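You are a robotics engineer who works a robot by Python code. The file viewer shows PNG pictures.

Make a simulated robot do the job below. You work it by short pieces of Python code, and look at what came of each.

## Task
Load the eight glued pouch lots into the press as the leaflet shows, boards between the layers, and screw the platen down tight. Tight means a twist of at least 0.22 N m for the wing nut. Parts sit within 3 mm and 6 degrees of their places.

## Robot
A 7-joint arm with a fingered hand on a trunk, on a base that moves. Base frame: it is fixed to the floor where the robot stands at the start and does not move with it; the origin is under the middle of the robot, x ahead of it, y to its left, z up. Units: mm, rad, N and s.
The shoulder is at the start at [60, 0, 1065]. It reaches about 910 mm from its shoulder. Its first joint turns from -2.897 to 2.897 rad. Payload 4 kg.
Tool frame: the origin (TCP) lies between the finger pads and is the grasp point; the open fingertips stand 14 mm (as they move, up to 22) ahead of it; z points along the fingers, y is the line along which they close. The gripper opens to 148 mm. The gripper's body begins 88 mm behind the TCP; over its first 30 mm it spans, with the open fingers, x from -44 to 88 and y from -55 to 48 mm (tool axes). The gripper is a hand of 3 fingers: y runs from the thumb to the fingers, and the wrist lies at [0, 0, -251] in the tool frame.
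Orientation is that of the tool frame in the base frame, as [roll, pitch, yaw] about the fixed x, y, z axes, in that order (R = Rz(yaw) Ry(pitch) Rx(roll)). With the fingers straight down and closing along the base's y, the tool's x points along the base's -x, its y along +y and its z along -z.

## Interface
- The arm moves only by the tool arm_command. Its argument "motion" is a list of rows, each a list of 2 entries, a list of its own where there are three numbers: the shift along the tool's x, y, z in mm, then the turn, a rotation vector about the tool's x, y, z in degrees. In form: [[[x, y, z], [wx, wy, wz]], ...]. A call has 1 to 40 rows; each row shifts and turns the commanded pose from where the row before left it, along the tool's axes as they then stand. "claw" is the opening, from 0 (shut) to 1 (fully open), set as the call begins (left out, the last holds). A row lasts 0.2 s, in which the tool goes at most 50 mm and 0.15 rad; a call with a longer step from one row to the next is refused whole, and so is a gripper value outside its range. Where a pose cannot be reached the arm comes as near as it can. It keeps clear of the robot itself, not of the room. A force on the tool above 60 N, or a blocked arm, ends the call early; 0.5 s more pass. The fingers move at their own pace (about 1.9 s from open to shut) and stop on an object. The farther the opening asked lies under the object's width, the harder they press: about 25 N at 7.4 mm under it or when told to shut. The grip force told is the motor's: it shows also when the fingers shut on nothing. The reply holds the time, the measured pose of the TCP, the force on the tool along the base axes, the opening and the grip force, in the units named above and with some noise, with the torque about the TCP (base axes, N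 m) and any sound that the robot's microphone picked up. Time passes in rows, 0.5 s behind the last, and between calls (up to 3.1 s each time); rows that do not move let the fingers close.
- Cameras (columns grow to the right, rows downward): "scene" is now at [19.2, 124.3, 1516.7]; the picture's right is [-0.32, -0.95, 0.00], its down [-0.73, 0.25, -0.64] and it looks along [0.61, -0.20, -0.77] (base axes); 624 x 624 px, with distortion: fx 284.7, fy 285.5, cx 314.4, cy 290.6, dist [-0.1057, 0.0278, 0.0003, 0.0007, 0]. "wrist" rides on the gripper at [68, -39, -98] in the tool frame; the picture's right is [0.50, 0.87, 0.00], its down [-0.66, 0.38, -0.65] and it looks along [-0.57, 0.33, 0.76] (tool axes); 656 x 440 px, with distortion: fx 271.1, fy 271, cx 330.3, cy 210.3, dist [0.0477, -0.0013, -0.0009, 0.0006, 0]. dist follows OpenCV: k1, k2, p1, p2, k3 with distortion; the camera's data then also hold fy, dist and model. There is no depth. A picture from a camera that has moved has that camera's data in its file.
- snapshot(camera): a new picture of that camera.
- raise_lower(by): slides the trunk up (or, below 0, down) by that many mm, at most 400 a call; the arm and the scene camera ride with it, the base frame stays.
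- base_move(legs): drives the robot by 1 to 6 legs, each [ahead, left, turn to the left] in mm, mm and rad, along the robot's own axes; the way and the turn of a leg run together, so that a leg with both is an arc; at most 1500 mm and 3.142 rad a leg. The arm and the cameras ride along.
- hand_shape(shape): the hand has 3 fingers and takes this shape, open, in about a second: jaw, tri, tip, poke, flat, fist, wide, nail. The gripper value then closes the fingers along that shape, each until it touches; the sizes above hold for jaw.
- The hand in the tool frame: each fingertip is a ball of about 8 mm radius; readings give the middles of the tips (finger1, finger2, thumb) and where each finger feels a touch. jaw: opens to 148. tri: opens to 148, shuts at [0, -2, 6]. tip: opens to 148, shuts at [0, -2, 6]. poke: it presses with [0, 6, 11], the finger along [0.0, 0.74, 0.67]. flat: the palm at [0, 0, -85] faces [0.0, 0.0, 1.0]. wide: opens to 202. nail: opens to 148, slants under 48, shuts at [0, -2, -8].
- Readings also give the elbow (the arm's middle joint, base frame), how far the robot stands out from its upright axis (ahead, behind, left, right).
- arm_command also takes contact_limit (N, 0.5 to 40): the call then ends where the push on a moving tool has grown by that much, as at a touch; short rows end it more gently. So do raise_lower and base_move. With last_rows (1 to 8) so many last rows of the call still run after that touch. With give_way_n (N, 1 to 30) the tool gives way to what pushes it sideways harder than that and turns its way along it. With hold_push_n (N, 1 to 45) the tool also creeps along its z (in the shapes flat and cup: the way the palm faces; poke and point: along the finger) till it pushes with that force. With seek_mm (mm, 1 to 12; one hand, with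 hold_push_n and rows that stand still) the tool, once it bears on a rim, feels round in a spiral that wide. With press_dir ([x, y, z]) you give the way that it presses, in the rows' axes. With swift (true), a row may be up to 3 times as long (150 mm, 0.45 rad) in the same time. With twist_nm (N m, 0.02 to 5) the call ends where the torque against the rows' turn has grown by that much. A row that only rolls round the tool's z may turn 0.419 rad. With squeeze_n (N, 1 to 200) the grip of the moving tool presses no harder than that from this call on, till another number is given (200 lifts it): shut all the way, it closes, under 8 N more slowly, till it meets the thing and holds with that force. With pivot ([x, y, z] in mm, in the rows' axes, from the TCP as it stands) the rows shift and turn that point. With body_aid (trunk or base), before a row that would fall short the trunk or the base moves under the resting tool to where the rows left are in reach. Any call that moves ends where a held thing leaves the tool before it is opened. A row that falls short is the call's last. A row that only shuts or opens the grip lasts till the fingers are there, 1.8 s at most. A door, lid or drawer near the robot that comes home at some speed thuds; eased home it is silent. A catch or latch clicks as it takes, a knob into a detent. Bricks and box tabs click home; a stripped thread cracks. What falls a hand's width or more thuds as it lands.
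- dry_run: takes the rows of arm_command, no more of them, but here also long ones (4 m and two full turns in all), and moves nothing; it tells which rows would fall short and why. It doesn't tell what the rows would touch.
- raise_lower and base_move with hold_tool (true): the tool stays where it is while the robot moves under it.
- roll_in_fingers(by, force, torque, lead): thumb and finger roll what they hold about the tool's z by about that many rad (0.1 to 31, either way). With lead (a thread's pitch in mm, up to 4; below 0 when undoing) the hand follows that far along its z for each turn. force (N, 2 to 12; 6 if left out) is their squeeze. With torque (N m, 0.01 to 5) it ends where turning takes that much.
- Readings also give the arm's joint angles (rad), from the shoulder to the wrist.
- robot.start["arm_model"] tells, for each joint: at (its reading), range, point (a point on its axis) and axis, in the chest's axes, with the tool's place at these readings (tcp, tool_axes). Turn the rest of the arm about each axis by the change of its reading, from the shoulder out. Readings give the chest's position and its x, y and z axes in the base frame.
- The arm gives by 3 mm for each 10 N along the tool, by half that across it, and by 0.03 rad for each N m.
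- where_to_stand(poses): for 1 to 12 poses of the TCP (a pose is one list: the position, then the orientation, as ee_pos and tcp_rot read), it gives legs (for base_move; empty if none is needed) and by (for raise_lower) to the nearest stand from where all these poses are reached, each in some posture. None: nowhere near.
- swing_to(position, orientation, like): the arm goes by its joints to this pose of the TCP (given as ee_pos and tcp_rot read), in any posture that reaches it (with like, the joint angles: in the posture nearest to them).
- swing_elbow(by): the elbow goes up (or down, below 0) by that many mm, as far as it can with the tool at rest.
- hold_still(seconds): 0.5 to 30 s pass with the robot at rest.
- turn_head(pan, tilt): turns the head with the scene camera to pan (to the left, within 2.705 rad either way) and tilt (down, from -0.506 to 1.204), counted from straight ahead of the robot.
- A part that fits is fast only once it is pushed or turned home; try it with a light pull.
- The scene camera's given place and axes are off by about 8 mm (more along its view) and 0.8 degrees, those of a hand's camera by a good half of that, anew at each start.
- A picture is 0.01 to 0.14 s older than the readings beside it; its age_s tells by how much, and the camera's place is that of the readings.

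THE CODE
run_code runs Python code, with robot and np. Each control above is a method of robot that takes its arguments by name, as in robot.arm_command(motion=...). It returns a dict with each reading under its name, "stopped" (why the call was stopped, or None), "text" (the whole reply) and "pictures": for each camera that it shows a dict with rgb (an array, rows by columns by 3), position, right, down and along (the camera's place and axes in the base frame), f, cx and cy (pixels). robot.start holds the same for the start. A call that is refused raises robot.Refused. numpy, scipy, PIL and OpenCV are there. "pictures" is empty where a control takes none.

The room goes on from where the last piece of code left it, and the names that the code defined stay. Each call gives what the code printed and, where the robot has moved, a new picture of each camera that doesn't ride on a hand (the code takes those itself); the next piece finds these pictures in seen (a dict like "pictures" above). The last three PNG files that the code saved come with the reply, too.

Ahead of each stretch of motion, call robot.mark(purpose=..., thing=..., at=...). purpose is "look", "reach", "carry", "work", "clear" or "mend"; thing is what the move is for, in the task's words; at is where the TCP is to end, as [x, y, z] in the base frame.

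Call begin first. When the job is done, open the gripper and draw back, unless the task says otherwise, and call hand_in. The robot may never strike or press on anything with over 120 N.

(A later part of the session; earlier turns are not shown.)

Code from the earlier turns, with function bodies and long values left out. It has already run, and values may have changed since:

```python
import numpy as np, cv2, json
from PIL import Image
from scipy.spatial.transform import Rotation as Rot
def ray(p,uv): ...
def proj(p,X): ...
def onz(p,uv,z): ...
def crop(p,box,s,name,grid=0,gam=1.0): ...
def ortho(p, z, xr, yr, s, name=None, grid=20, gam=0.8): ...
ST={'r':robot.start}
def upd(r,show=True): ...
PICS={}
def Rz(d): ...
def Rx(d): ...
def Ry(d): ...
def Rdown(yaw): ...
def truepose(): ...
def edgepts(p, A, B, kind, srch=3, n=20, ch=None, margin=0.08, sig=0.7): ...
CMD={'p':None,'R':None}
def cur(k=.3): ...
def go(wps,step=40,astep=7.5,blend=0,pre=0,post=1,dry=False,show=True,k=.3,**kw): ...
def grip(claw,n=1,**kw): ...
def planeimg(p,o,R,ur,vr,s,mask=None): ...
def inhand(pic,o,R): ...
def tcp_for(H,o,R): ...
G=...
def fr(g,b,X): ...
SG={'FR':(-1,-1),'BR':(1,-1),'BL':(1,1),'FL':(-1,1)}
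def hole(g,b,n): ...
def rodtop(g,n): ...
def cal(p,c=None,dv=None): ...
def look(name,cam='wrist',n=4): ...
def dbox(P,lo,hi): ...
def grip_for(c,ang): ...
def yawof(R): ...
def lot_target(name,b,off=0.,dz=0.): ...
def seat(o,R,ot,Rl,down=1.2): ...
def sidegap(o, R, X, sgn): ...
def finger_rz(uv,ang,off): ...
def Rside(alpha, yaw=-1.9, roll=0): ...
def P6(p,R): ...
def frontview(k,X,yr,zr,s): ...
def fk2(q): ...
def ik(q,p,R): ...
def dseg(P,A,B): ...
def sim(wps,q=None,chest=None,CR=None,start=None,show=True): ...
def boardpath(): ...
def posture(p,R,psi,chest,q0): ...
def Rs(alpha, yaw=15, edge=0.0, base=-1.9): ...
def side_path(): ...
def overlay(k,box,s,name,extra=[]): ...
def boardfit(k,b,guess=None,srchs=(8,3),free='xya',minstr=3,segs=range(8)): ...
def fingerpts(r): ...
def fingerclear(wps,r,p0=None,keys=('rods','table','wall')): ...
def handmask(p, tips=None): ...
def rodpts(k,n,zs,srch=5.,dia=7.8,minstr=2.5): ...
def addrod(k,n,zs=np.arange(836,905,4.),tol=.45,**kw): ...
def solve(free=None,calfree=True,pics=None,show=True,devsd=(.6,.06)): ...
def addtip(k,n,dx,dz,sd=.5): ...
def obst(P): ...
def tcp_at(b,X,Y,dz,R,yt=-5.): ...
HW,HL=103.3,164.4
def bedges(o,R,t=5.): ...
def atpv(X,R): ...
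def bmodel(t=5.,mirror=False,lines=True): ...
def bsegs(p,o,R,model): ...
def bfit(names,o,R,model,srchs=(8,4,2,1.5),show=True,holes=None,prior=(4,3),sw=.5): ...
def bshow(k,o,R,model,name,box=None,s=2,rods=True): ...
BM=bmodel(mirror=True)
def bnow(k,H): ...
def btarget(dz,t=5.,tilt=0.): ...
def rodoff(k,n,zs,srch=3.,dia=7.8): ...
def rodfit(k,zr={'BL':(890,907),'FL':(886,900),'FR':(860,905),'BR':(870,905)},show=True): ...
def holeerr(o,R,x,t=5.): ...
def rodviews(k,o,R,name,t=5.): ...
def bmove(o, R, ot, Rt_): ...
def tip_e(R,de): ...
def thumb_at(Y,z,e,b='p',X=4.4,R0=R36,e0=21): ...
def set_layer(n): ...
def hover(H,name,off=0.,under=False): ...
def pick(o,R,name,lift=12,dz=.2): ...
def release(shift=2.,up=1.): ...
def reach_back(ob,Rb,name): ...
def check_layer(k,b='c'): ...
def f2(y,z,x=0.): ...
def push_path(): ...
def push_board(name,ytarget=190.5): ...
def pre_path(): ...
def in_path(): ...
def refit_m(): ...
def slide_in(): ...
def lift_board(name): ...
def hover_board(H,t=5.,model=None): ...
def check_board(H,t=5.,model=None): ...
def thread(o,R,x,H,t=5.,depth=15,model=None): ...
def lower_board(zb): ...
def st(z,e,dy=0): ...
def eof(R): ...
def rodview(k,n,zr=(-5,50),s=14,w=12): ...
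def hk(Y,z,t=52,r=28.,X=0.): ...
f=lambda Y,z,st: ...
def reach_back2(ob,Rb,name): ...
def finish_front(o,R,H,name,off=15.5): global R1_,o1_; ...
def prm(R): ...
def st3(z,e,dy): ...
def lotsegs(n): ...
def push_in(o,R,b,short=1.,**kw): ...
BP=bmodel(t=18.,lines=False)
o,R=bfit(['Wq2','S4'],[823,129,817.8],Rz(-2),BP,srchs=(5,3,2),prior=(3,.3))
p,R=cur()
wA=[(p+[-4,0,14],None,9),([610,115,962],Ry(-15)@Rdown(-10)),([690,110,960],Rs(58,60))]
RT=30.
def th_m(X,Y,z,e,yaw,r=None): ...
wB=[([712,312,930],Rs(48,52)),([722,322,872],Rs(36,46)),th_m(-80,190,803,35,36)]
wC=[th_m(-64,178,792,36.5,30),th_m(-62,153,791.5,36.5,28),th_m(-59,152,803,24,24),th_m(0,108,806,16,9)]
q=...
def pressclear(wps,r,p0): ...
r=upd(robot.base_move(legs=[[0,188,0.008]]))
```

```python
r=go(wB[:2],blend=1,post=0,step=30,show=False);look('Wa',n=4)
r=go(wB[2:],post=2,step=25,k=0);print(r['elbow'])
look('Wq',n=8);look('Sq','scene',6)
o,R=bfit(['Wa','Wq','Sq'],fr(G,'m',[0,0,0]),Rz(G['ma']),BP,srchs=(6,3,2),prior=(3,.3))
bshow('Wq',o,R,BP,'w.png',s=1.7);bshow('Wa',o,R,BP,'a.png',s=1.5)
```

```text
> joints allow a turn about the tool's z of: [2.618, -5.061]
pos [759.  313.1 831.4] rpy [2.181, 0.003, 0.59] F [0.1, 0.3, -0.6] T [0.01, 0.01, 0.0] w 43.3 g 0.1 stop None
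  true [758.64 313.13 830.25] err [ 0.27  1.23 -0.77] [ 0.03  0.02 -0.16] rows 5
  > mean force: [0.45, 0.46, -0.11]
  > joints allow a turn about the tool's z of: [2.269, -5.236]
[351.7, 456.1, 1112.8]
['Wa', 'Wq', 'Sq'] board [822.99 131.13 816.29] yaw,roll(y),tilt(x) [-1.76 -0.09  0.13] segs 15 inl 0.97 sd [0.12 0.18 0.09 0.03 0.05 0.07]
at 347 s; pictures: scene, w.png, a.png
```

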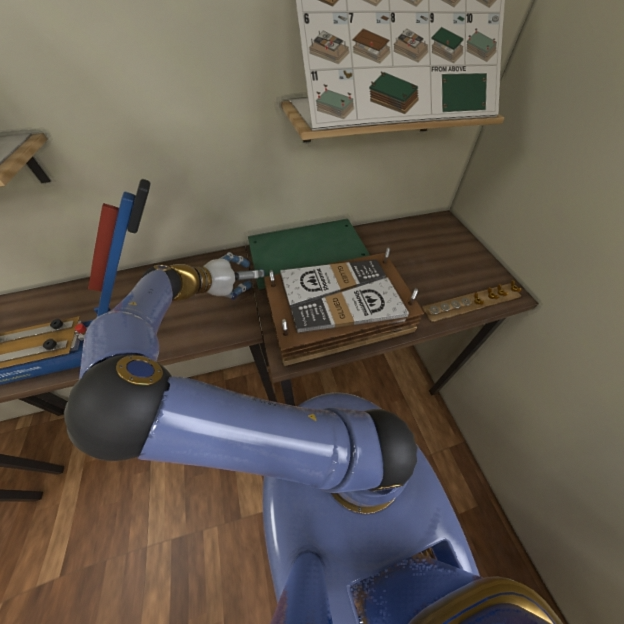

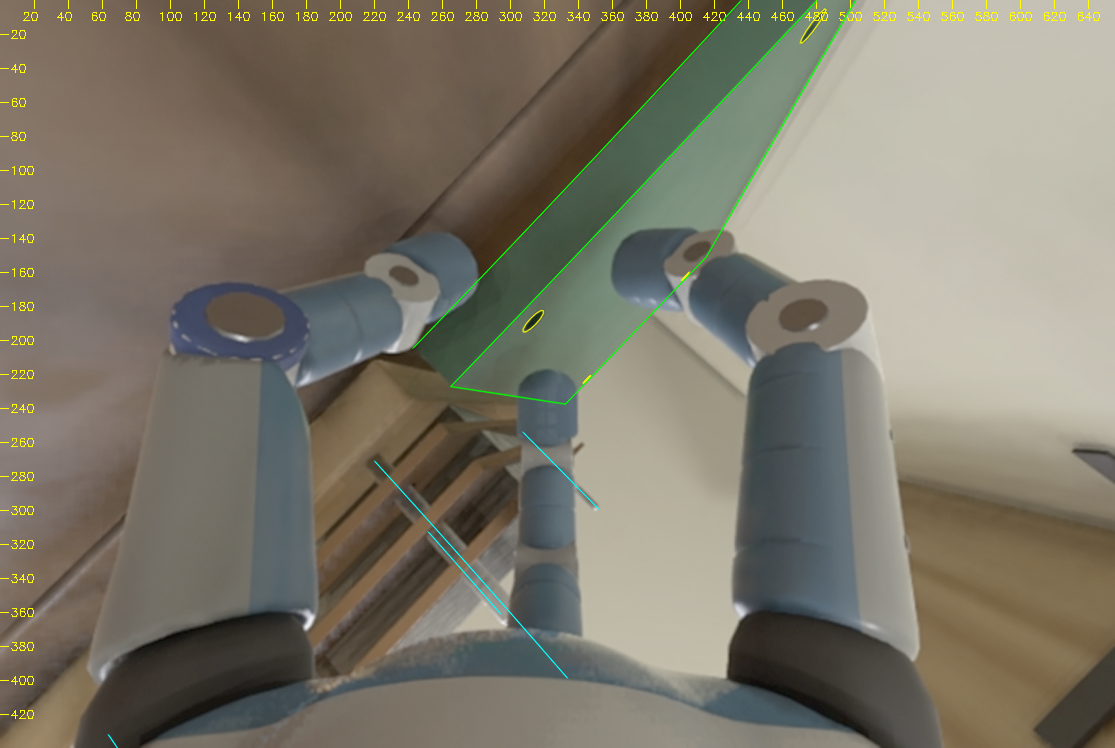

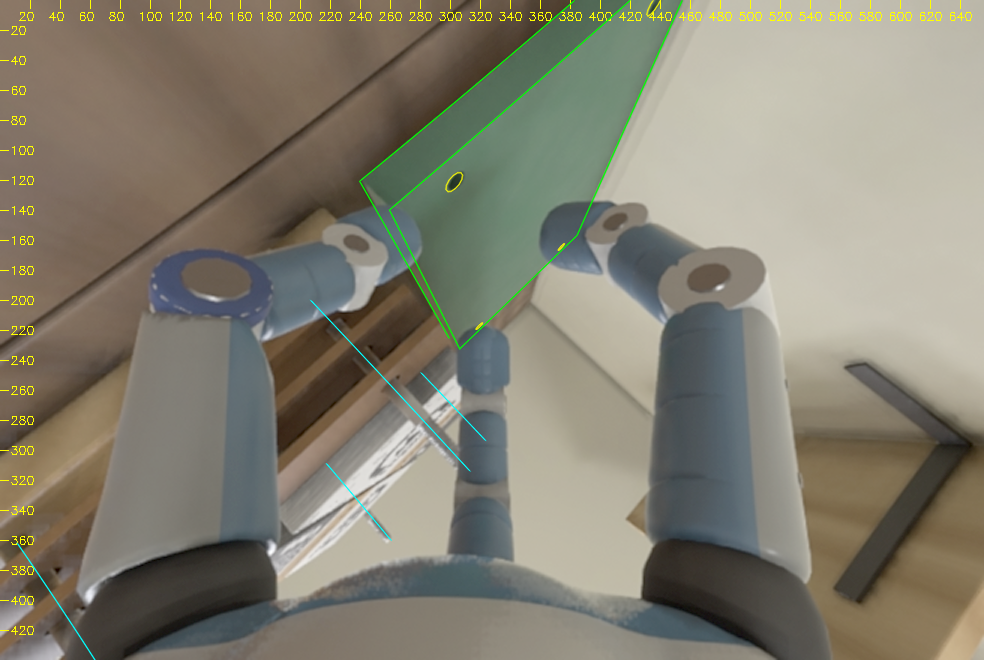

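```python
G['mx'],G['my'],G['mz'],G['ma']=o[0],o[1],816.6,yawof(R)
for z in(779,781,783,785):
    out=[]
    for k in('Wa','Wq','W29','W31'):
        q=cal(PICS[k]);e=edgepts(q,np.array([740,318.,z]),np.array([830,315.,z]),'dark',14,n=25,sig=1.2);e=e[e[:,2]>2]
        if len(e)>3:
            P=onz(q,e[:,:2],z);out.append((k,round(float(np.median(P[:,1]+(P[:,0]-785)*.034)),1),len(e)))
    print(z,out)
ims=[]
for k,n in(('Wa','FL'),('Wq','FL'),('Wq','BL'),('Wq2','BR'),('Wq2','FR')):
    X=hole(G,'m',n);im=ortho(cal(PICS[k]),G['mz']+(.2 if k!='Wq2' else 1),(X[0]-12,X[0]+12),(X[1]-12,X[1]+12),11,grid=0,gam=.6);im=np.ascontiguousarray(im[:260,:260]);cv2.circle(im,(132,132),55,(255,255,0));ims.append(im)
Image.fromarray(np.hstack(ims)).save('a.png')
```

```text
779 [('Wa', 312.0, 16), ('Wq', 311.8, 24), ('W29', 310.8, 11), ('W31', 311.6, 25)]
781 [('Wa', 314.1, 17), ('Wq', 314.9, 24), ('W29', 315.5, 11), ('W31', 315.4, 25)]
783 [('Wa', 316.2, 17), ('Wq', 318.0, 24), ('W29', 320.1, 12), ('W31', 319.3, 25)]
785 [('Wa', 318.3, 18), ('Wq', 321.1, 24), ('W29', 324.7, 12), ('W31', 323.1, 18)]
at 347 s; pictures: a.png
```

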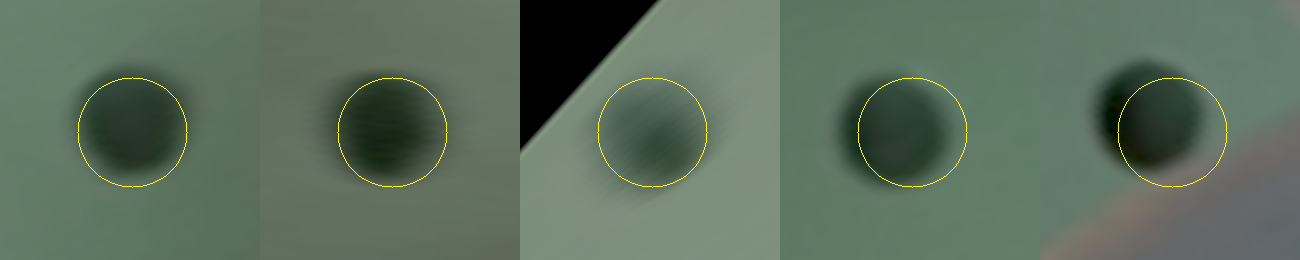

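```python
off=CMD['p']-PICS['Wq']['tcp'];print(off)
sh=lambda w_,st:(w_[0]+off,w_[1],st)
wps=[sh(th_m(-66,178,791.2,36.5,30),12),sh(th_m(-63,152,790.6,36.5,28),5)]
r=go(wps,k=0,post=3,contact_limit=5);print(r['fingertips'])
def mtips(r,b='m'):
    p,R=truepose();return [(Rz(-G[b+'a'])@(p+R@np.array(t)-fr(G,b,[0,0,0]))).round(1).tolist() for t in r['fingertips']]
print(mtips(r))
look('Wq',n=6);o,R=bfit(['Wq'],fr(G,'m',[0,0,0]),Rz(G['ma']),BP,srchs=(6,3,2),prior=(3,.3));bshow('Wq',o,R,BP,'w.png',s=1.5)
```

```text
[-0.27 -1.23  0.77]
pos [768.5 271.3 818.7] rpy [2.21, -0.001, 0.456] F [0.3, 0.9, -3.0] T [-0.03, -0.02, -0.04] w 45.9 g 0.1 stop None
  true [768.75 272.34 819.74] err [-1.43  0.26  0.69] [-0.04  0.07 -0.19] rows 11
  > mean force: [-0.09, 1.26, -2.16]
  > touch: [-, -, [-1.3, -33.3, -13.1]]
  > joints allow a turn about the tool's z of: [2.269, -5.236]
[[26.1, 15.6, 5.9], [-26.7, 15.6, 6.3], [0.0, -30.9, 6.6]]
[[-28.9, 139.3, 12.1], [-75.5, 114.3, 12.0], [-64.7, 151.0, -25.6]]
['Wq'] board [821.75 129.74 817.94] yaw,roll(y),tilt(x) [-1.67 -0.04 -0.03] segs 5 inl 0.90 sd [0.35 0.3  0.09 0.03 0.06 0.13]
at 350 s; pictures: scene, w.png
```

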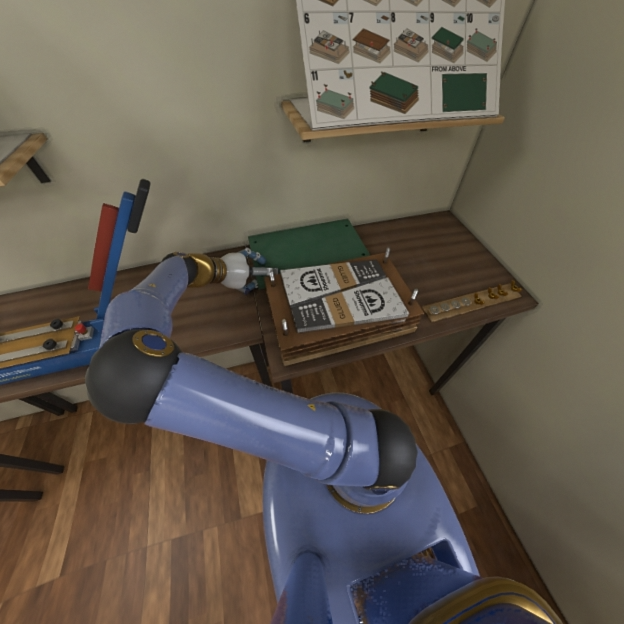

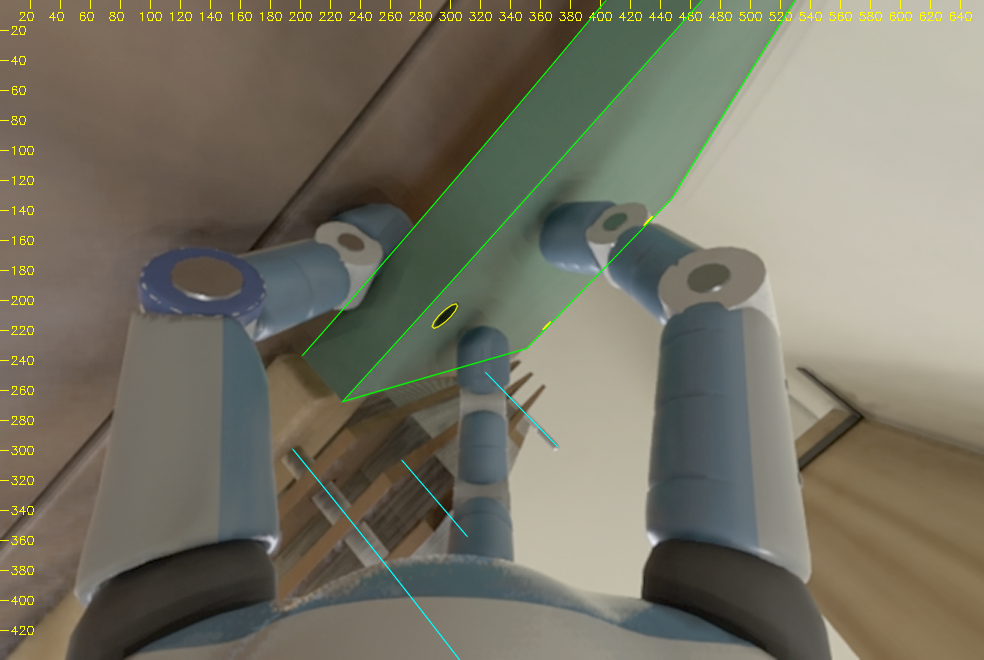

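```python
off=np.array([.4,-.8,.3])
wps=[sh(th_m(-62,150,803,24,24),4)]
r=go(wps,k=0,post=5,astep=3.5);print(r['fingertips'],mtips(r))
look('Wq',n=6);look('Sq','scene',4);o,R=bfit(['Wq','Sq'],fr(G,'m',[0,0,5]),Rz(G['ma'])@Rx(2.3),BP,srchs=(8,4,2));bshow('Wq',o,R,BP,'w.png',s=1.5)
```

```text
pos [769.8 276.7 834.7] rpy [1.989, -0.003, 0.389] F [-0.5, 0.5, -3.3] T [-0.06, -0.03, 0.0] w 45.1 g 0.0 stop None
  true [768.78 276.79 834.77] err [0.22 0.85 1.62] [-0.11 -0.27  0.02] rows 9
  > mean force: [-0.06, 0.02, -3.27]
  > touch: [-, -, [-0.2, -26.5, -0.6]]
  > joints allow a turn about the tool's z of: [2.094, -5.411]
[[26.1, 15.6, 5.9], [-26.7, 15.6, 6.3], [0.0, -30.9, 6.6]] [[-30.1, 143.9, 30.2], [-78.2, 122.0, 29.8], [-61.2, 149.8, -12.8]]
['Wq', 'Sq'] board [822.92 129.39 822.86] yaw,roll(y),tilt(x) [-2.25 -0.08  2.05] segs 9 inl 0.91 sd [0.58 0.35 0.07 0.02 0.05 0.22]
at 352 s; pictures: scene, w.png
```

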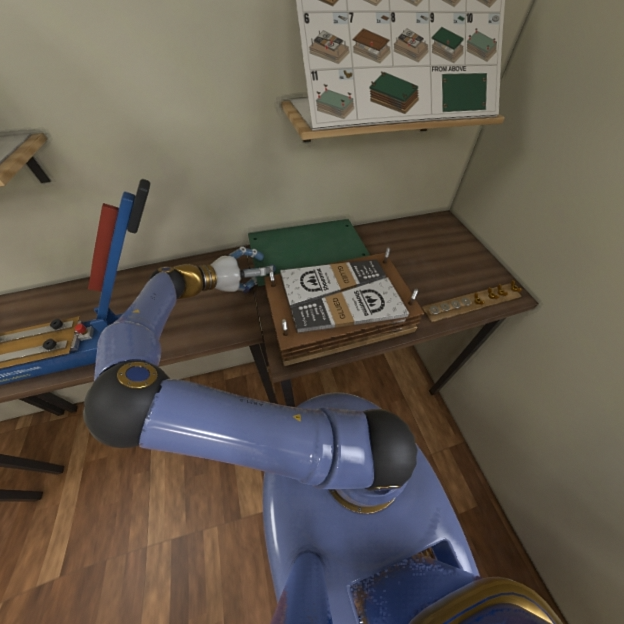

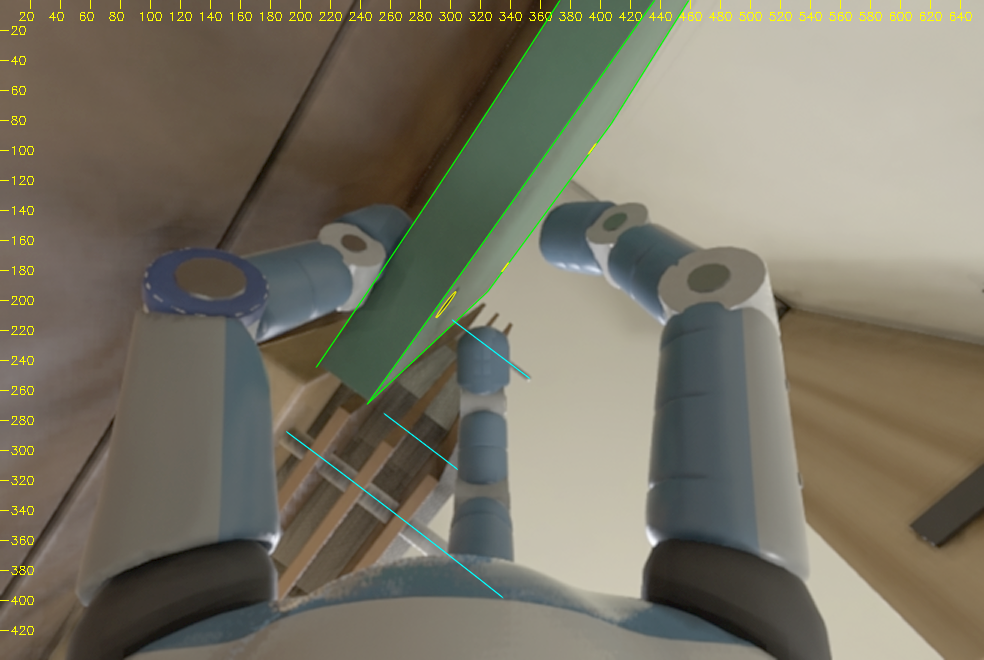

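```python
off=np.array([.4,-.8,-.3])
wps=[sh(th_m(-30,130,804.5,17,16),8),sh(th_m(4,107,805.5,15,9),8)]
r=go(wps,k=0,post=3,astep=3);print(r['fingertips'],mtips(r),r['elbow'])
look('Wq',n=6);look('Sq','scene',6);o,R=bfit(['Sq'],fr(G,'m',[0,-8,7]),Rz(G['ma'])@Rx(3),BP,srchs=(14,8,4,2),prior=(10,3));o,R=bfit(['Wq','Sq'],o,R,BP,srchs=(12,6,3,2));bshow('Wq',o,R,BP,'w.png',s=1.5)
p,Rt=truepose();print('thumb in platen',R.T@(p+Rt@np.array(r['fingertips'][2])-o))
```

```text
pos [829.3 234.9 835.8] rpy [1.834, 0.005, 0.125] F [0.2, -0.2, -3.5] T [0.07, -0.01, 0.02] w 45.2 g 0.1 stop None
  true [831.35 235.26 836.43] err [0.43 0.05 0.7 ] [-0.1   0.4   0.01] rows 14
  > mean force: [-0.21, 0.89, -3.91]
  > touch: [-, -, [0.1, -24.3, 3.4]]
  > joints allow a turn about the tool's z of: [1.745, -5.236]
[[26.1, 15.6, 5.9], [-26.7, 15.6, 6.3], [0.0, -30.9, 6.6]] [[32.6, 98.8, 33.2], [-19.5, 90.2, 33.5], [4.7, 105.9, -11.7]] [484.7, 437.3, 976.3]
['Sq'] board [829.43 123.94 822.76] yaw,roll(y),tilt(x) [-3.4   0.55  2.62] segs 4 inl 0.93 sd [2.34 0.65 1.99 0.53 0.43 0.42]
['Wq', 'Sq'] board [828.96 123.22 823.  ] yaw,roll(y),tilt(x) [-3.38  0.24  3.06] segs 6 inl 0.82 sd [1.11 0.32 0.6  0.2  0.11 0.35]
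thumb in platen [ -4.67 112.39 -24.17]
at 355 s; pictures: scene, w.png
```

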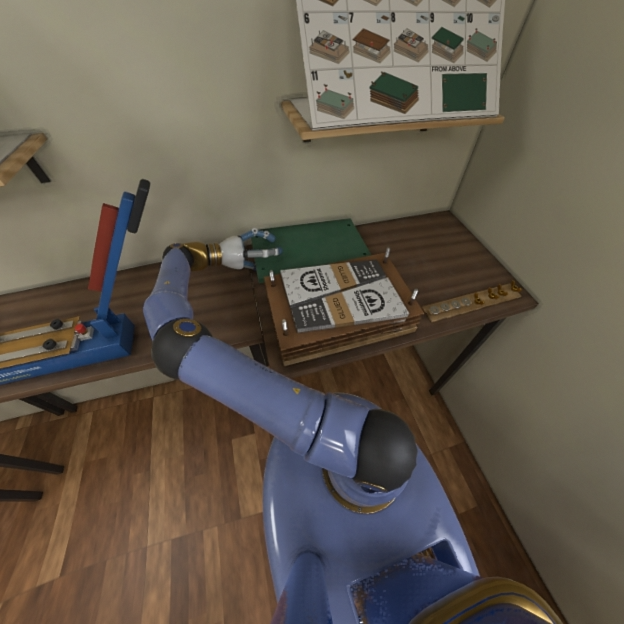

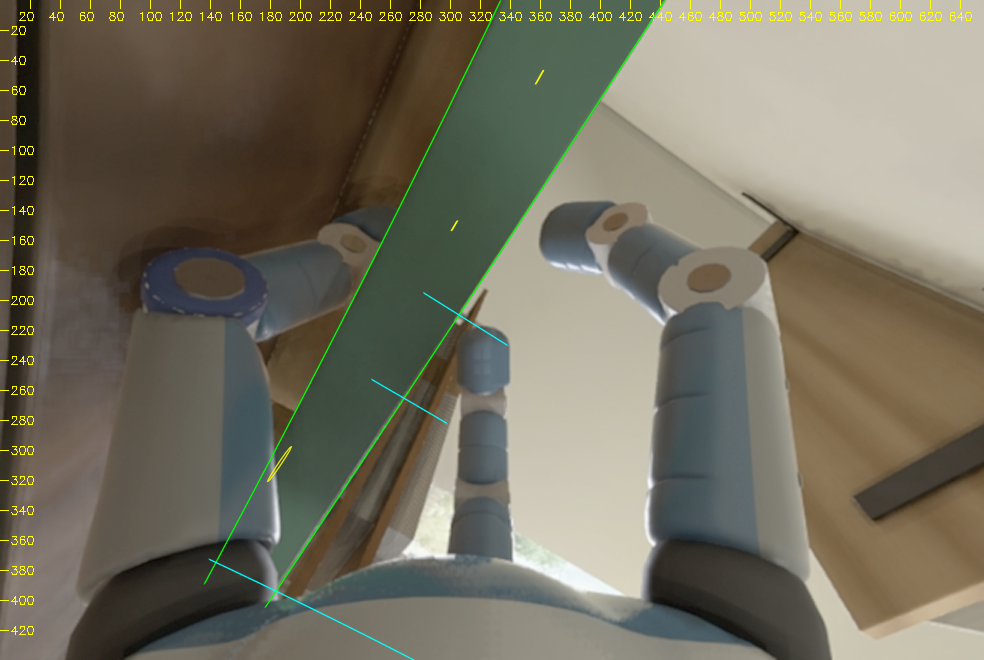

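```python
G['mx'],G['my'],G['ma']=o[0],o[1],yawof(R);om,Rm=o,R
p,R=cur(0);T0=p+R@[0,-30,6]
Rn=Rs(13,7,0,G['ma']);T1=T0+Rz(G['ma'])@[8,-6,0]+[0,0,1]
Rl=lambda e:Rs(e,7,0,-2.5)
lift=[(T1+[-3,-1,18]-Rl(4)@[0,-27,6],Rl(4)),(T1+[-6,-3,40]-Rl(-6)@[0,-27,6],Rl(-6)),(T1+[-10,-4,75]-Rl(-15)@[0,-27,6],Rl(-15)),(T1+[-14,-4,120]-Rl(-19)@[0,-27,6],Rl(-19))]
sim([(T1-Rn@[0,-30,6],Rn)]+lift)
r=go([(T1-Rn@[0,-30,6],Rn)],step=5,k=0,post=1)
r=grip(0,n=4,squeeze_n=200)
look('Wq',n=6);look('Sq','scene',6);o,R=bfit(['Wq','Sq'],om,Rm,BP,srchs=(12,6,3,2));bshow('Wq',o,R,BP,'w.png',s=1.5)
p,Rt=truepose();print('tips in platen',[(R.T@(p+Rt@np.array(t)-o)).round(1) for t in r['fingertips']])
```

```text
[838. 230. 837.] clear 15 wall err 0.0 q [-0.85  1.4  -1.1   0.9  -0.22  1.51  1.81] elbow [508. 424. 958.]
[835. 234. 852.] clear 14 table err 0.2 q [-0.88  1.46 -1.15  0.91 -0.3   1.53  1.83] elbow [501. 433. 939.]
[832. 236. 872.] clear 14 table err 0.3 q [-0.9   1.52 -1.2   0.91 -0.38  1.56  1.83] elbow [498. 437. 919.]
[827. 239. 906.] clear 20 table err 0.2 q [-0.93  1.56 -1.27  0.95 -0.46  1.57  1.82] elbow [493. 442. 910.]
[823. 241. 950.] clear 27 wall err 0.2 q [-0.96  1.52 -1.31  1.01 -0.52  1.54  1.78] elbow [485. 449. 923.]
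pos [838.3 231.1 837.9] rpy [1.798, 0.005, 0.06] F [-0.2, 0.9, -4.8] T [0.03, 0.02, -0.02] w 43.8 g 0.0 stop None
  true [838.31 230.86 836.68] err [-0.05  1.06 -0.1 ] [ 0.    0.36 -0.05] rows 3
  > touch: [-, -, [-0.5, -24.4, 5.6]]
  > joints allow a turn about the tool's z of: [1.571, -5.061]
pos [838.2 230.8 839.1] rpy [1.793, 0.003, 0.061] F [0.2, -1.9, 0.4] T [-0.18, 0.02, 0.02] w 21.7 g 25.2 stop None
  tips [[4.6, 1.1, 3.1], [-4.6, 0.8, 4.2], [-0.3, -27.9, 5.8]]
  > mean force: [-0.67, 0.09, -1.38]
  > touch: [-, -, [0.2, -23.9, 3.5]]
  > joints allow a turn about the tool's z of: [1.571, -5.061]
['Wq', 'Sq'] board [825.08 129.77 829.55] yaw,roll(y),tilt(x) [-3.22  0.32  1.79] segs 6 inl 0.81 sd [1.16 0.29 0.65 0.23 0.05 0.26]
tips in platen [array([13.2, 99.7,  5.8]), array([ 4.2, 97.6,  5.4]), array([  7.9, 102. , -23.1])]
at 360 s; pictures: scene, w.png
```

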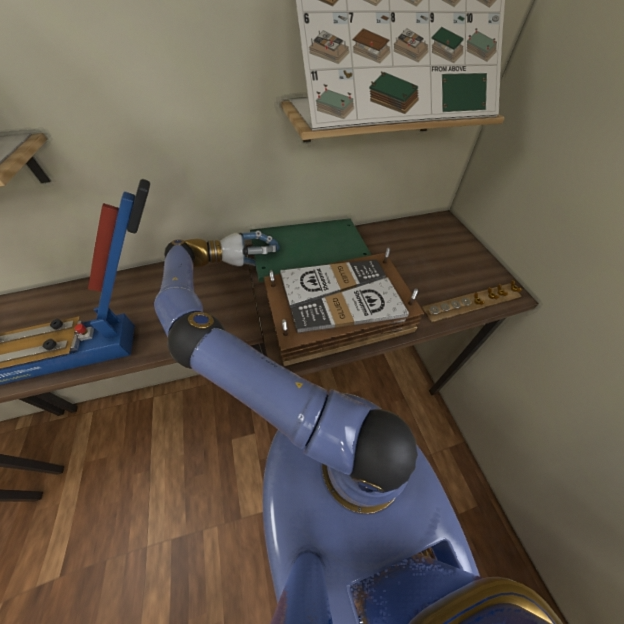

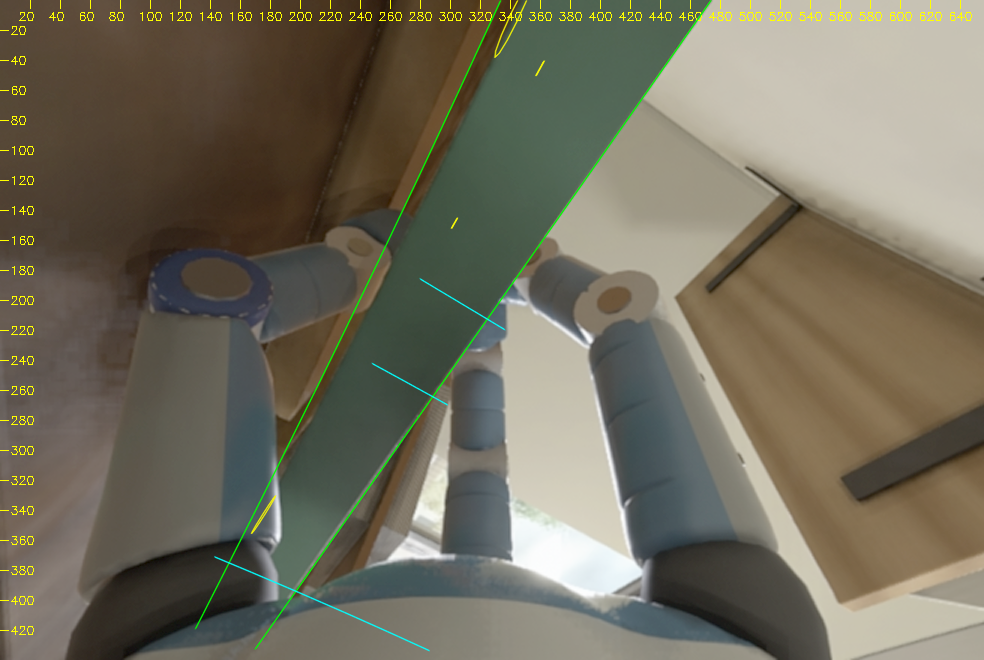

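```python
robot.mark(purpose='carry',thing='platen',at=[604,235,915])
TP=np.array([0,-27.5,6.])
p,R=cur(0);T1=p+R@TP
lift=[(T1+[-3,-1,16]-Rl(4)@TP,Rl(4)),(T1+[-5,-2,36]-Rl(-7)@TP,Rl(-7)),(T1+[-8,-2,62]-Rl(-13)@TP,Rl(-13))]
r=go(lift,step=7,astep=3,k=0,post=4);print(r['fingertips'],r['elbow'])
look('Wl',n=6);look('Sl','scene',6)
p,Rt=truepose();Tn=p+Rt@np.array(r['fingertips'][2])
for t0 in(3,10):
    R0=Rz(-3)@Rx(t0);o,R=bfit(['Sl'],Tn-R0@[3,107,-23],R0,BP,srchs=(14,8,4,2),prior=(6,4))
crop(PICS['Wl'],(0,0,656,440),1.5,'w.png',20,gam=.6);bshow('Sl',o,R,BP,'a.png',box=(180,170,420,330),s=4)
```

```text
pos [829.1 239.4 898. ] rpy [1.351, 0.003, 0.075] F [-1.5, -0.3, -7.3] T [0.92, -0.04, -0.03] w 23.0 g 24.9 stop None
  true [829.8  241.45 897.84] err [0.41 1.32 1.76] [ 0.37  0.21 -0.07] rows 16
  > mean force: [0.07, -0.08, -7.87]
  > touch: [[33.7, 11.4, -43.8], [-32.7, 11.0, -51.6], [0.7, -23.8, 5.5]]
  > joints allow a turn about the tool's z of: [1.571, -5.061]
[[4.9, 3.1, 4.4], [-4.7, 0.9, 4.9], [0.4, -28.2, 3.9]] [492.5, 441.7, 914.5]
['Sl'] board [820.8  124.1  885.63] yaw,roll(y),tilt(x) [-2.09 -2.1   4.42] segs 4 inl 1.00 sd [2.03 0.58 1.67 0.41 0.32 0.37]
['Sl'] board [804.32 125.27 890.35] yaw,roll(y),tilt(x) [-0.63 -5.83  5.74] segs 4 inl 0.84 sd [3.52 1.18 2.94 0.64 0.49 0.74]
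at 363 s; pictures: scene, w.png, a.png
```

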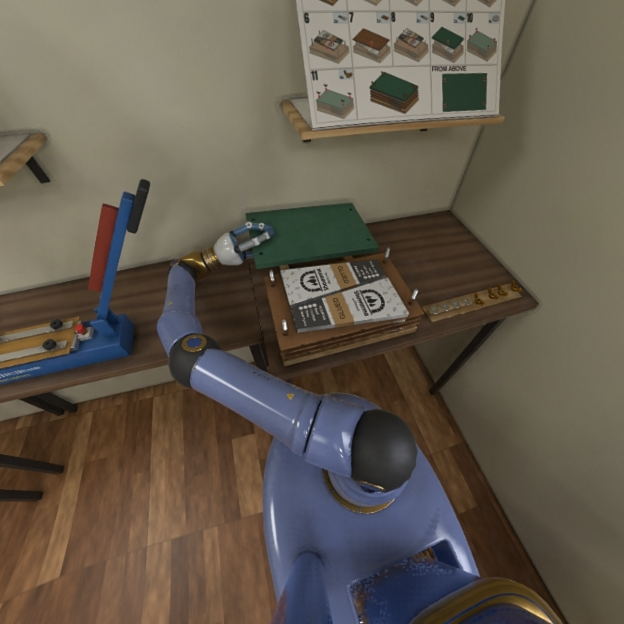

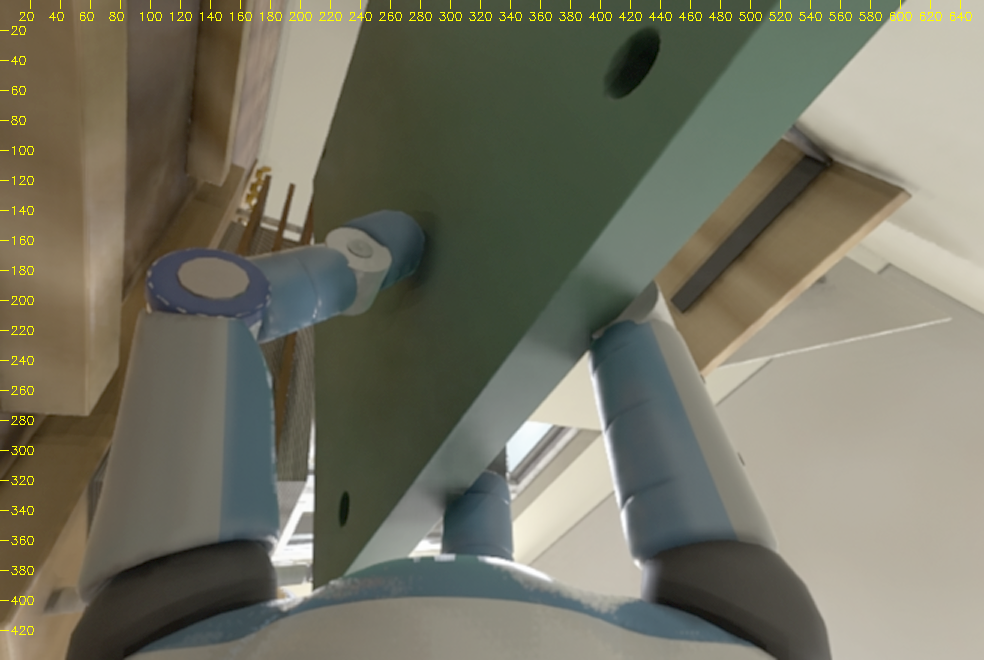

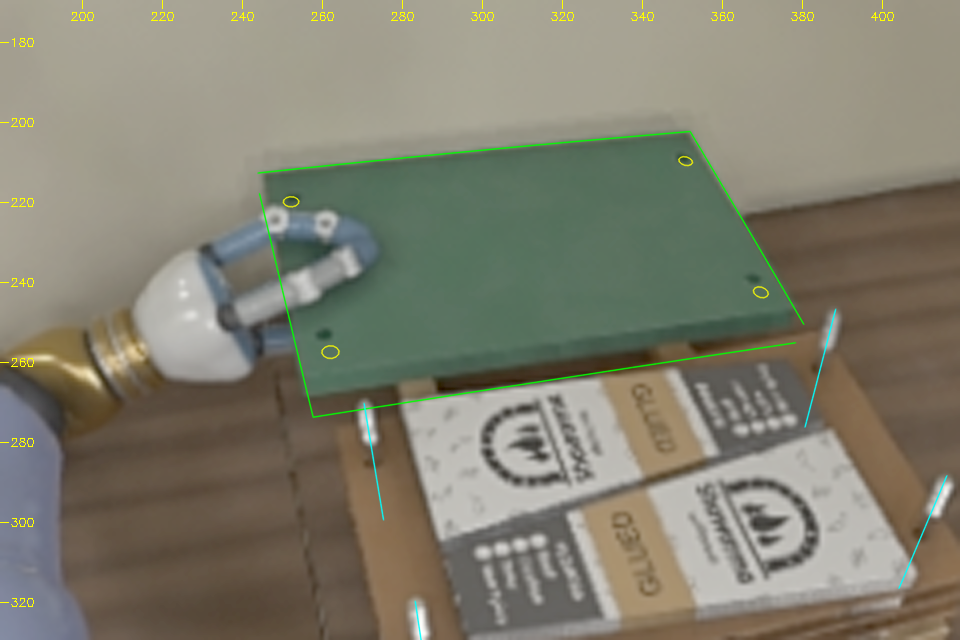

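```python
def holepx(k,o,R,n,z,rad=9):
    q=cal(PICS[k]);C=o+R@[SG[n][0]*G['ax'],SG[n][1]*G['ay'],z]
    im=planeimg(q,C,R,(-rad,rad),(-rad,rad),8).astype(float).sum(2);im=cv2.GaussianBlur(im,(0,0),1.5)
    bg=np.median(np.r_[im[0],im[-1],im[:,0],im[:,-1]]);m=(bg-im)>.45*(bg-im.min());yy,xx=np.nonzero(m)
    c=np.array([xx.mean(),yy.mean()])/8-rad
    return proj(q,C+R@[c[0],c[1],0])[0],2*np.sqrt(m.sum()/np.pi)/8,c
R0=Rot.from_euler('ZYX',[-2.1,-2.1,4.4],degrees=True).as_matrix()
hl=[('Wl','BL',-18,np.array([422,42.])),('Wl','FL',-18,np.array([229,339.]))]
o,R=bfit(['Wl'],[820.8,124.1,887],R0,BP,srchs=(14,8,4,2),holes=hl)
hs=[holepx('Wl',o,R,n,-18) for n in('BL','FL')];print(hs)
o,R=bfit(['Wl'],o,R,BP,srchs=(3,2,1.5),holes=[('Wl',n,-18,h[0]) for n,h in zip(('BL','FL'),hs)])
HP=inhand('Wl',o,R);print(HP[0],HP[1].round(3));print('thumb',HP[1].T@(np.array(r['fingertips'][2])-HP[0]))
bshow('Wl',o,R,BP,'w.png',s=1.5);bshow('Sl',o-[1,0,1.5],R,BP,'a.png',box=(180,170,420,330),s=4)
```

```text
['Wl'] board [821.42 125.35 887.16] yaw,roll(y),tilt(x) [-2.67 -2.38  4.27] segs 4 inl 0.83 sd [0.28 0.13 0.11 0.03 0.13 0.13]
[(array([421.46,  40.01]), np.float64(10.413654466576093), array([ 0.27, -0.95])), (array([228.88, 338.59]), np.float64(10.193541262540764), array([-1.6 , -1.01]))]
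['Wl'] board [821.31 125.01 887.3 ] yaw,roll(y),tilt(x) [-2.5  -2.27  4.31] segs 4 inl 0.86 sd [0.48 0.24 0.13 0.04 0.15 0.17]
[-17.43 -35.56 110.33] [[ 0.99  0.12 -0.05]
 [ 0.01  0.29  0.96]
 [ 0.13 -0.95  0.29]]
thumb [  4.27 105.31 -24.29]
at 363 s; pictures: w.png, a.png
```

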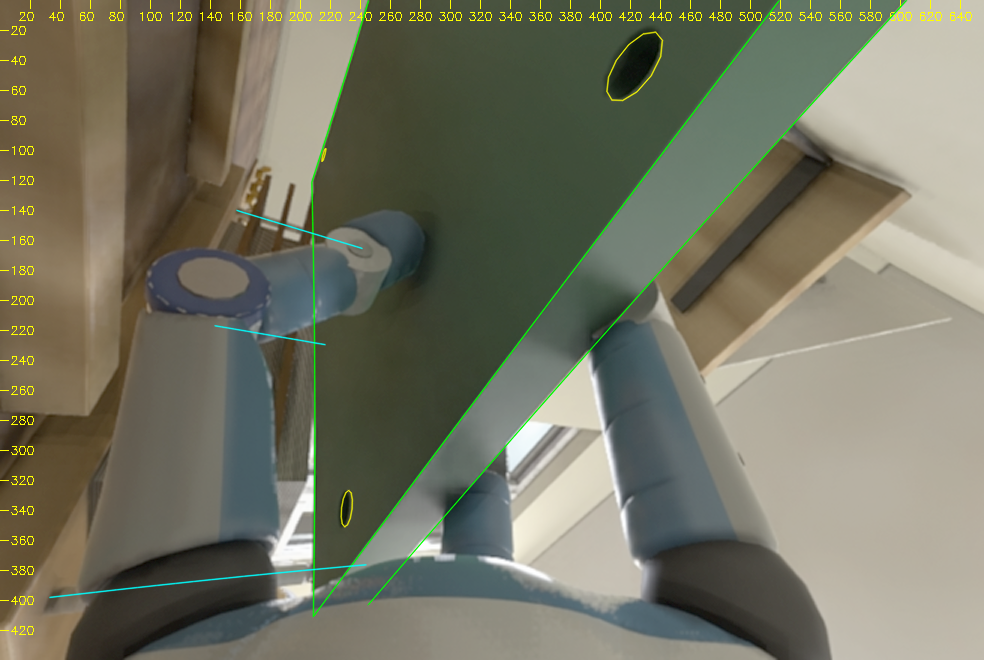

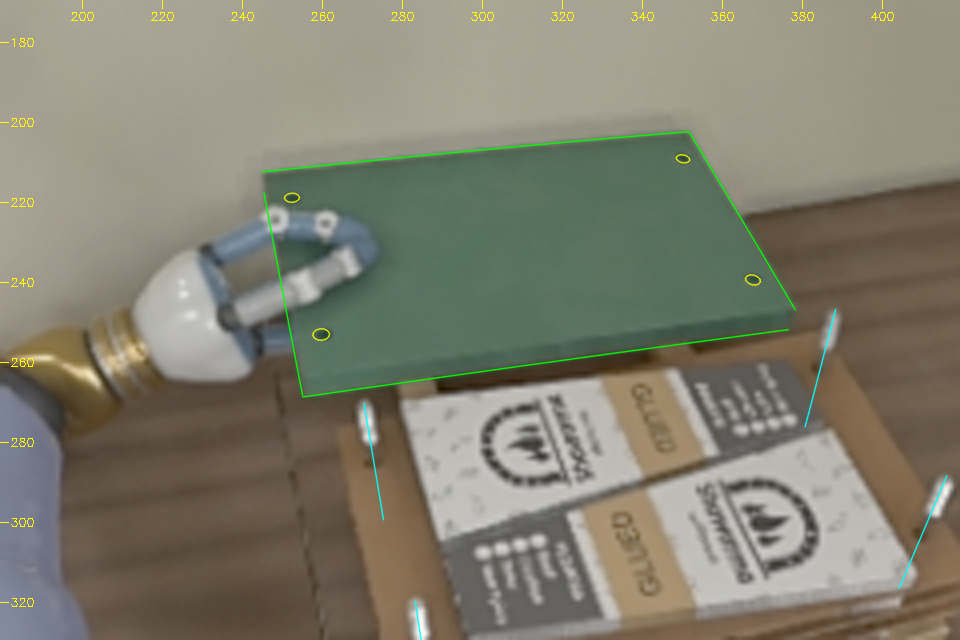

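```python
def intool(k,uv,x):
    q=cal(PICS[k]);d=PICS[k]['R'].T@ray(q,np.array([uv],float))[0];c=PICS[k]['R'].T@(q['position']-PICS[k]['tcp']);return c+d*(x-c[0])/d[0]
for hw in(9,11): print(hw,'PIP',intool('Wl',(141,186),hw),'DIP',intool('Wl',(240,166),hw-1.5),'ring',intool('Wl',(100,188),hw),intool('Wl',(180,190),hw),'| W1 PIP',intool('W1',(197,196),hw))
def ptarget(zn,th,dy=0.,x=(0,0,0),far=True):
    # platen pose with near hole rim at height zn, tilt th; far holes (mid thickness) centred on the far rods, shifted by dy
    Rp=Rz(G['pa']+x[2])@Rx(th);c=np.array([G['px']+x[0],G['py']+x[1],0])
    F=c+Rz(G['pa']+x[2])@[0,-G['ay']+dy,0];o=F-Rp@[0,-G['ay'],-9];o[2]=zn-(Rp@[0,G['ay'],-18])[2];return o,Rp
def thumbroom(p,R,r_=28.2,zb=861.2):
    pip=np.array([0,-np.interp(r_,[8,14,26,55],[41,43.5,50,64.5]),np.interp(r_,[8,55],[-35,-45])]);dip=np.array([0,-np.interp(r_,[8,14,26,55],[24,29,39,63]),-9.5]);tip=np.array([0,-r_,5.])
    P=lambda A,B:(p+np.linspace(A,B,15)@R.T-fr(G,'p',[0,0,0]))@Rz(G['pa'])+[0,0,G['pz']]
    lot=lambda Q:dbox(Q,[-101,-123,800],[101,122.3,zb+13.7])
    return dict(knuckle=round(P(pip,pip)[0,2]-zb-12.5,1),mid=round(lot(P(pip,dip)).min()-9.5,1),tip=round(lot(P(dip,tip)).min()-8.5,1))
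for zn,th in((929,2.5),(917,2.5),(917,6.6),(917,8.7),(915,8)):
    pt,Rt=tcp_for(HP,*ptarget(zn,th));print(zn,th,pt,round(eof(Rt),1),thumbroom(pt,Rt))
pt,Rt=tcp_for(HP,*ptarget(930,2.5));Rl0=tcp_for(HP,*ptarget(930,0))[1]
wps=[([818,250,pt[2]-5],Rl0),([760,290,pt[2]+6],None),([660,300,pt[2]+8],None),([pt[0]+4,275,pt[2]+6],None),(pt+[0,0,3],Rt,18),(pt,None)]
sim(wps);print(fingerclear(wps,26,keys=('rods','table')))
```

```text
9 PIP [  9.   -57.41 -43.28] DIP [  7.5  -37.67 -15.32] ring [  9.   -63.63 -48.4 ] [  9.   -49.3  -39.64] | W1 PIP [  9.   -44.03 -40.06]
11 PIP [ 11.   -56.7  -45.19] DIP [  9.5  -37.6  -18.07] ring [ 11.   -62.72 -50.15] [ 11.   -48.85 -41.67] | W1 PIP [ 11.   -43.73 -42.09]
929 2.5 [606.31 234.8  947.28] -14.2 {'knuckle': np.float64(14.5), 'mid': np.float64(12.2), 'tip': np.float64(22.0)}
917 2.5 [606.31 234.8  935.28] -14.2 {'knuckle': np.float64(2.5), 'mid': np.float64(2.2), 'tip': np.float64(10.0)}
917 6.6 [606.23 232.54 933.04] -10.1 {'knuckle': np.float64(2.2), 'mid': np.float64(1.7), 'tip': np.float64(7.8)}
917 8.7 [606.18 230.87 931.86] -8.0 {'knuckle': np.float64(2.1), 'mid': np.float64(1.2), 'tip': np.float64(6.7)}
915 8 [606.2  231.47 930.26] -8.7 {'knuckle': np.float64(0.1), 'mid': np.float64(-0.4), 'tip': np.float64(5.1)}
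[818. 250. 943.] clear 29 wall err 0.2 q [-0.99  1.5  -1.28  1.04 -0.52  1.53  1.75] elbow [476. 456. 932.]
[760. 290. 954.] clear 46 lever err 0.3 q [-1.19  1.45 -1.28  1.23 -0.52  1.55  1.76] elbow [419. 492. 948.]
[660. 300. 956.] clear 42 lever err 0.0 q [-1.49  1.39 -1.29  1.61 -0.5   1.51  1.84] elbow [323. 522. 970.]
[610. 275. 954.] clear 57 lever err 0.3 q [-1.63  1.36 -1.29  1.85 -0.5   1.43  1.9 ] elbow [276. 525. 980.]
[606. 235. 951.] clear 44 rods err 0.0 q [-1.63  1.33 -1.31  1.96 -0.5   1.32  1.95] elbow [276. 523. 990.]
[606. 235. 948.] clear 44 rods err 0.0 q [-1.63  1.33 -1.3   1.96 -0.49  1.32  1.95] elbow [277. 524. 989.]
[(43, 'table'), (75, 'rods'), (18, 'rods'), (22, 'rods'), (47, 'rods'), (44, 'rods')]
at 363 s; pictures: none, as the robot has not moved
```

```python
def thumbroom(p,R,zb=861.2):
    pip=np.array([0,-57.4,-43.3]);dip=np.array([0,-38.5,-14.]);tip=np.array([0,-28.2,4.5])
    P=lambda A,B:(p+np.linspace(A,B,15)@R.T-fr(G,'p',[0,0,0]))@Rz(G['pa'])+[0,0,G['pz']]
    lot=lambda Q:dbox(Q,[-101,-123,800],[101,122.3,zb+13.7])
    return dict(knuckle=round(float(P(pip,pip)[0,2]-zb-10),1),mid=round(float(lot(P(pip,dip)).min()-9.5),1),tip=round(float(lot(P(dip,tip)).min()-8.5),1))
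pt,Rt=tcp_for(HP,*ptarget(929,2.3,x=(-.7,0,0)))
wps=[([818,250,pt[2]-5],Rl0,14),([760,290,pt[2]+7],None,25),([660,302,pt[2]+9],None),([pt[0]+4,278,pt[2]+7],None,25),(pt+[0,0,4],Rt,15),(pt,None)]
r=go(wps,step=28,astep=3,blend=1,post=4,k=0);print(r['fingertips'],r['elbow'])
def pfit(k,H,far=False):
    o,R=bnow(k,H);o,R=bfit([k],o,R,BP,srchs=(6,3,2),show=False)
    ns=('BL','FL');hs=[holepx(k,o,R,n,-18) for n in ns]
    return bfit([k],o,R,BP,srchs=(3,2,1.5),holes=[(k,n,-18,h[0]) for n,h in zip(ns,hs)])
look('Wh',n=10);look('Sh','scene',8);o,R=pfit('Wh',HP);HP=inhand('Wh',o,R);print(HP[0])
def rodviews2(k,o,R,name,t=18.,top=-26):
    ims=[];q=cal(PICS[k])
    for n in('FL','BL','FR','BR'):
        X=rodtop(G,n);d=X-q['position'];s_=np.cross(d,[0,0,1.]);s_/=np.linalg.norm(s_);nn=np.cross(s_,[0,0,1.])
        im=planeimg(q,X,np.array([s_,[0,0,-1.],np.cross(s_,[0,0,-1.])]).T,(-14,14),(top,top+55),12);im=np.ascontiguousarray((255*(im/255.)**.5).astype(np.uint8))
        for u in(-3.9,3.9): cv2.line(im,(int((u+14)*12),int(-top*12)),(int((u+14)*12),660),(0,255,255))
        Hc=o+R@[SG[n][0]*G['ax'],SG[n][1]*G['ay'],-t];Y=q['position']+(Hc-q['position'])*((X-q['position'])@nn)/((Hc-q['position'])@nn)
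        cv2.drawMarker(im,(int(((Y-X)@s_+14)*12),int((X[2]-Y[2]-top)*12)),(255,255,0),0,14);cv2.putText(im,n+' s=%.2f,%.2f'%tuple(s_[:2]),(2,14),0,.45,(255,0,0));ims.append(im)
    Image.fromarray(np.hstack(ims)).save(name)
holeerr(o,R,np.zeros(3),18.);rodviews2('Wh',o,R,'a.png');bshow('Wh',o,R,BP,'w.png',s=1.5);bshow('Sh',o-[0,0,1.5],R,BP,'b.png',box=(230,210,450,360),s=5)
```

```text
pos [604.2 236.2 949.6] rpy [1.323, 0.05, 0.088] F [0.4, -1.0, -7.4] T [0.85, -0.06, 0.02] w 23.1 g 25.1 stop None
  true [604.79 236.56 949.06] err [-0.82  1.69  1.67] [0.04 0.2  0.12] rows 22
  > mean force: [0.28, -0.07, -7.63]
  > touch: [[33.3, 11.0, -43.3], [-34.0, 10.0, -51.3], [-0.3, -25.0, 5.9]]
  > joints allow a turn about the tool's z of: [1.745, -5.585]
[[5.0, -0.3, 4.2], [-5.5, -0.3, 3.9], [0.2, -29.4, 5.5]] [274.8, 521.3, 988.0]
['Wh'] board [596.28 118.18 940.22] yaw,roll(y),tilt(x) [-1.12  0.75  3.32] segs 4 inl 0.95 sd [0.45 0.19 0.13 0.05 0.1  0.11]
[-18.36 -38.39 111.15]
{'FR': [-0.5, -0.2, 3.5], 'BR': [-0.4, 1.9, 1.6], 'BL': [-4.5, 1.5, 18.7], 'FL': [-4.5, -0.5, 20.5]}
at 368 s; pictures: scene, a.png, w.png, b.png
```

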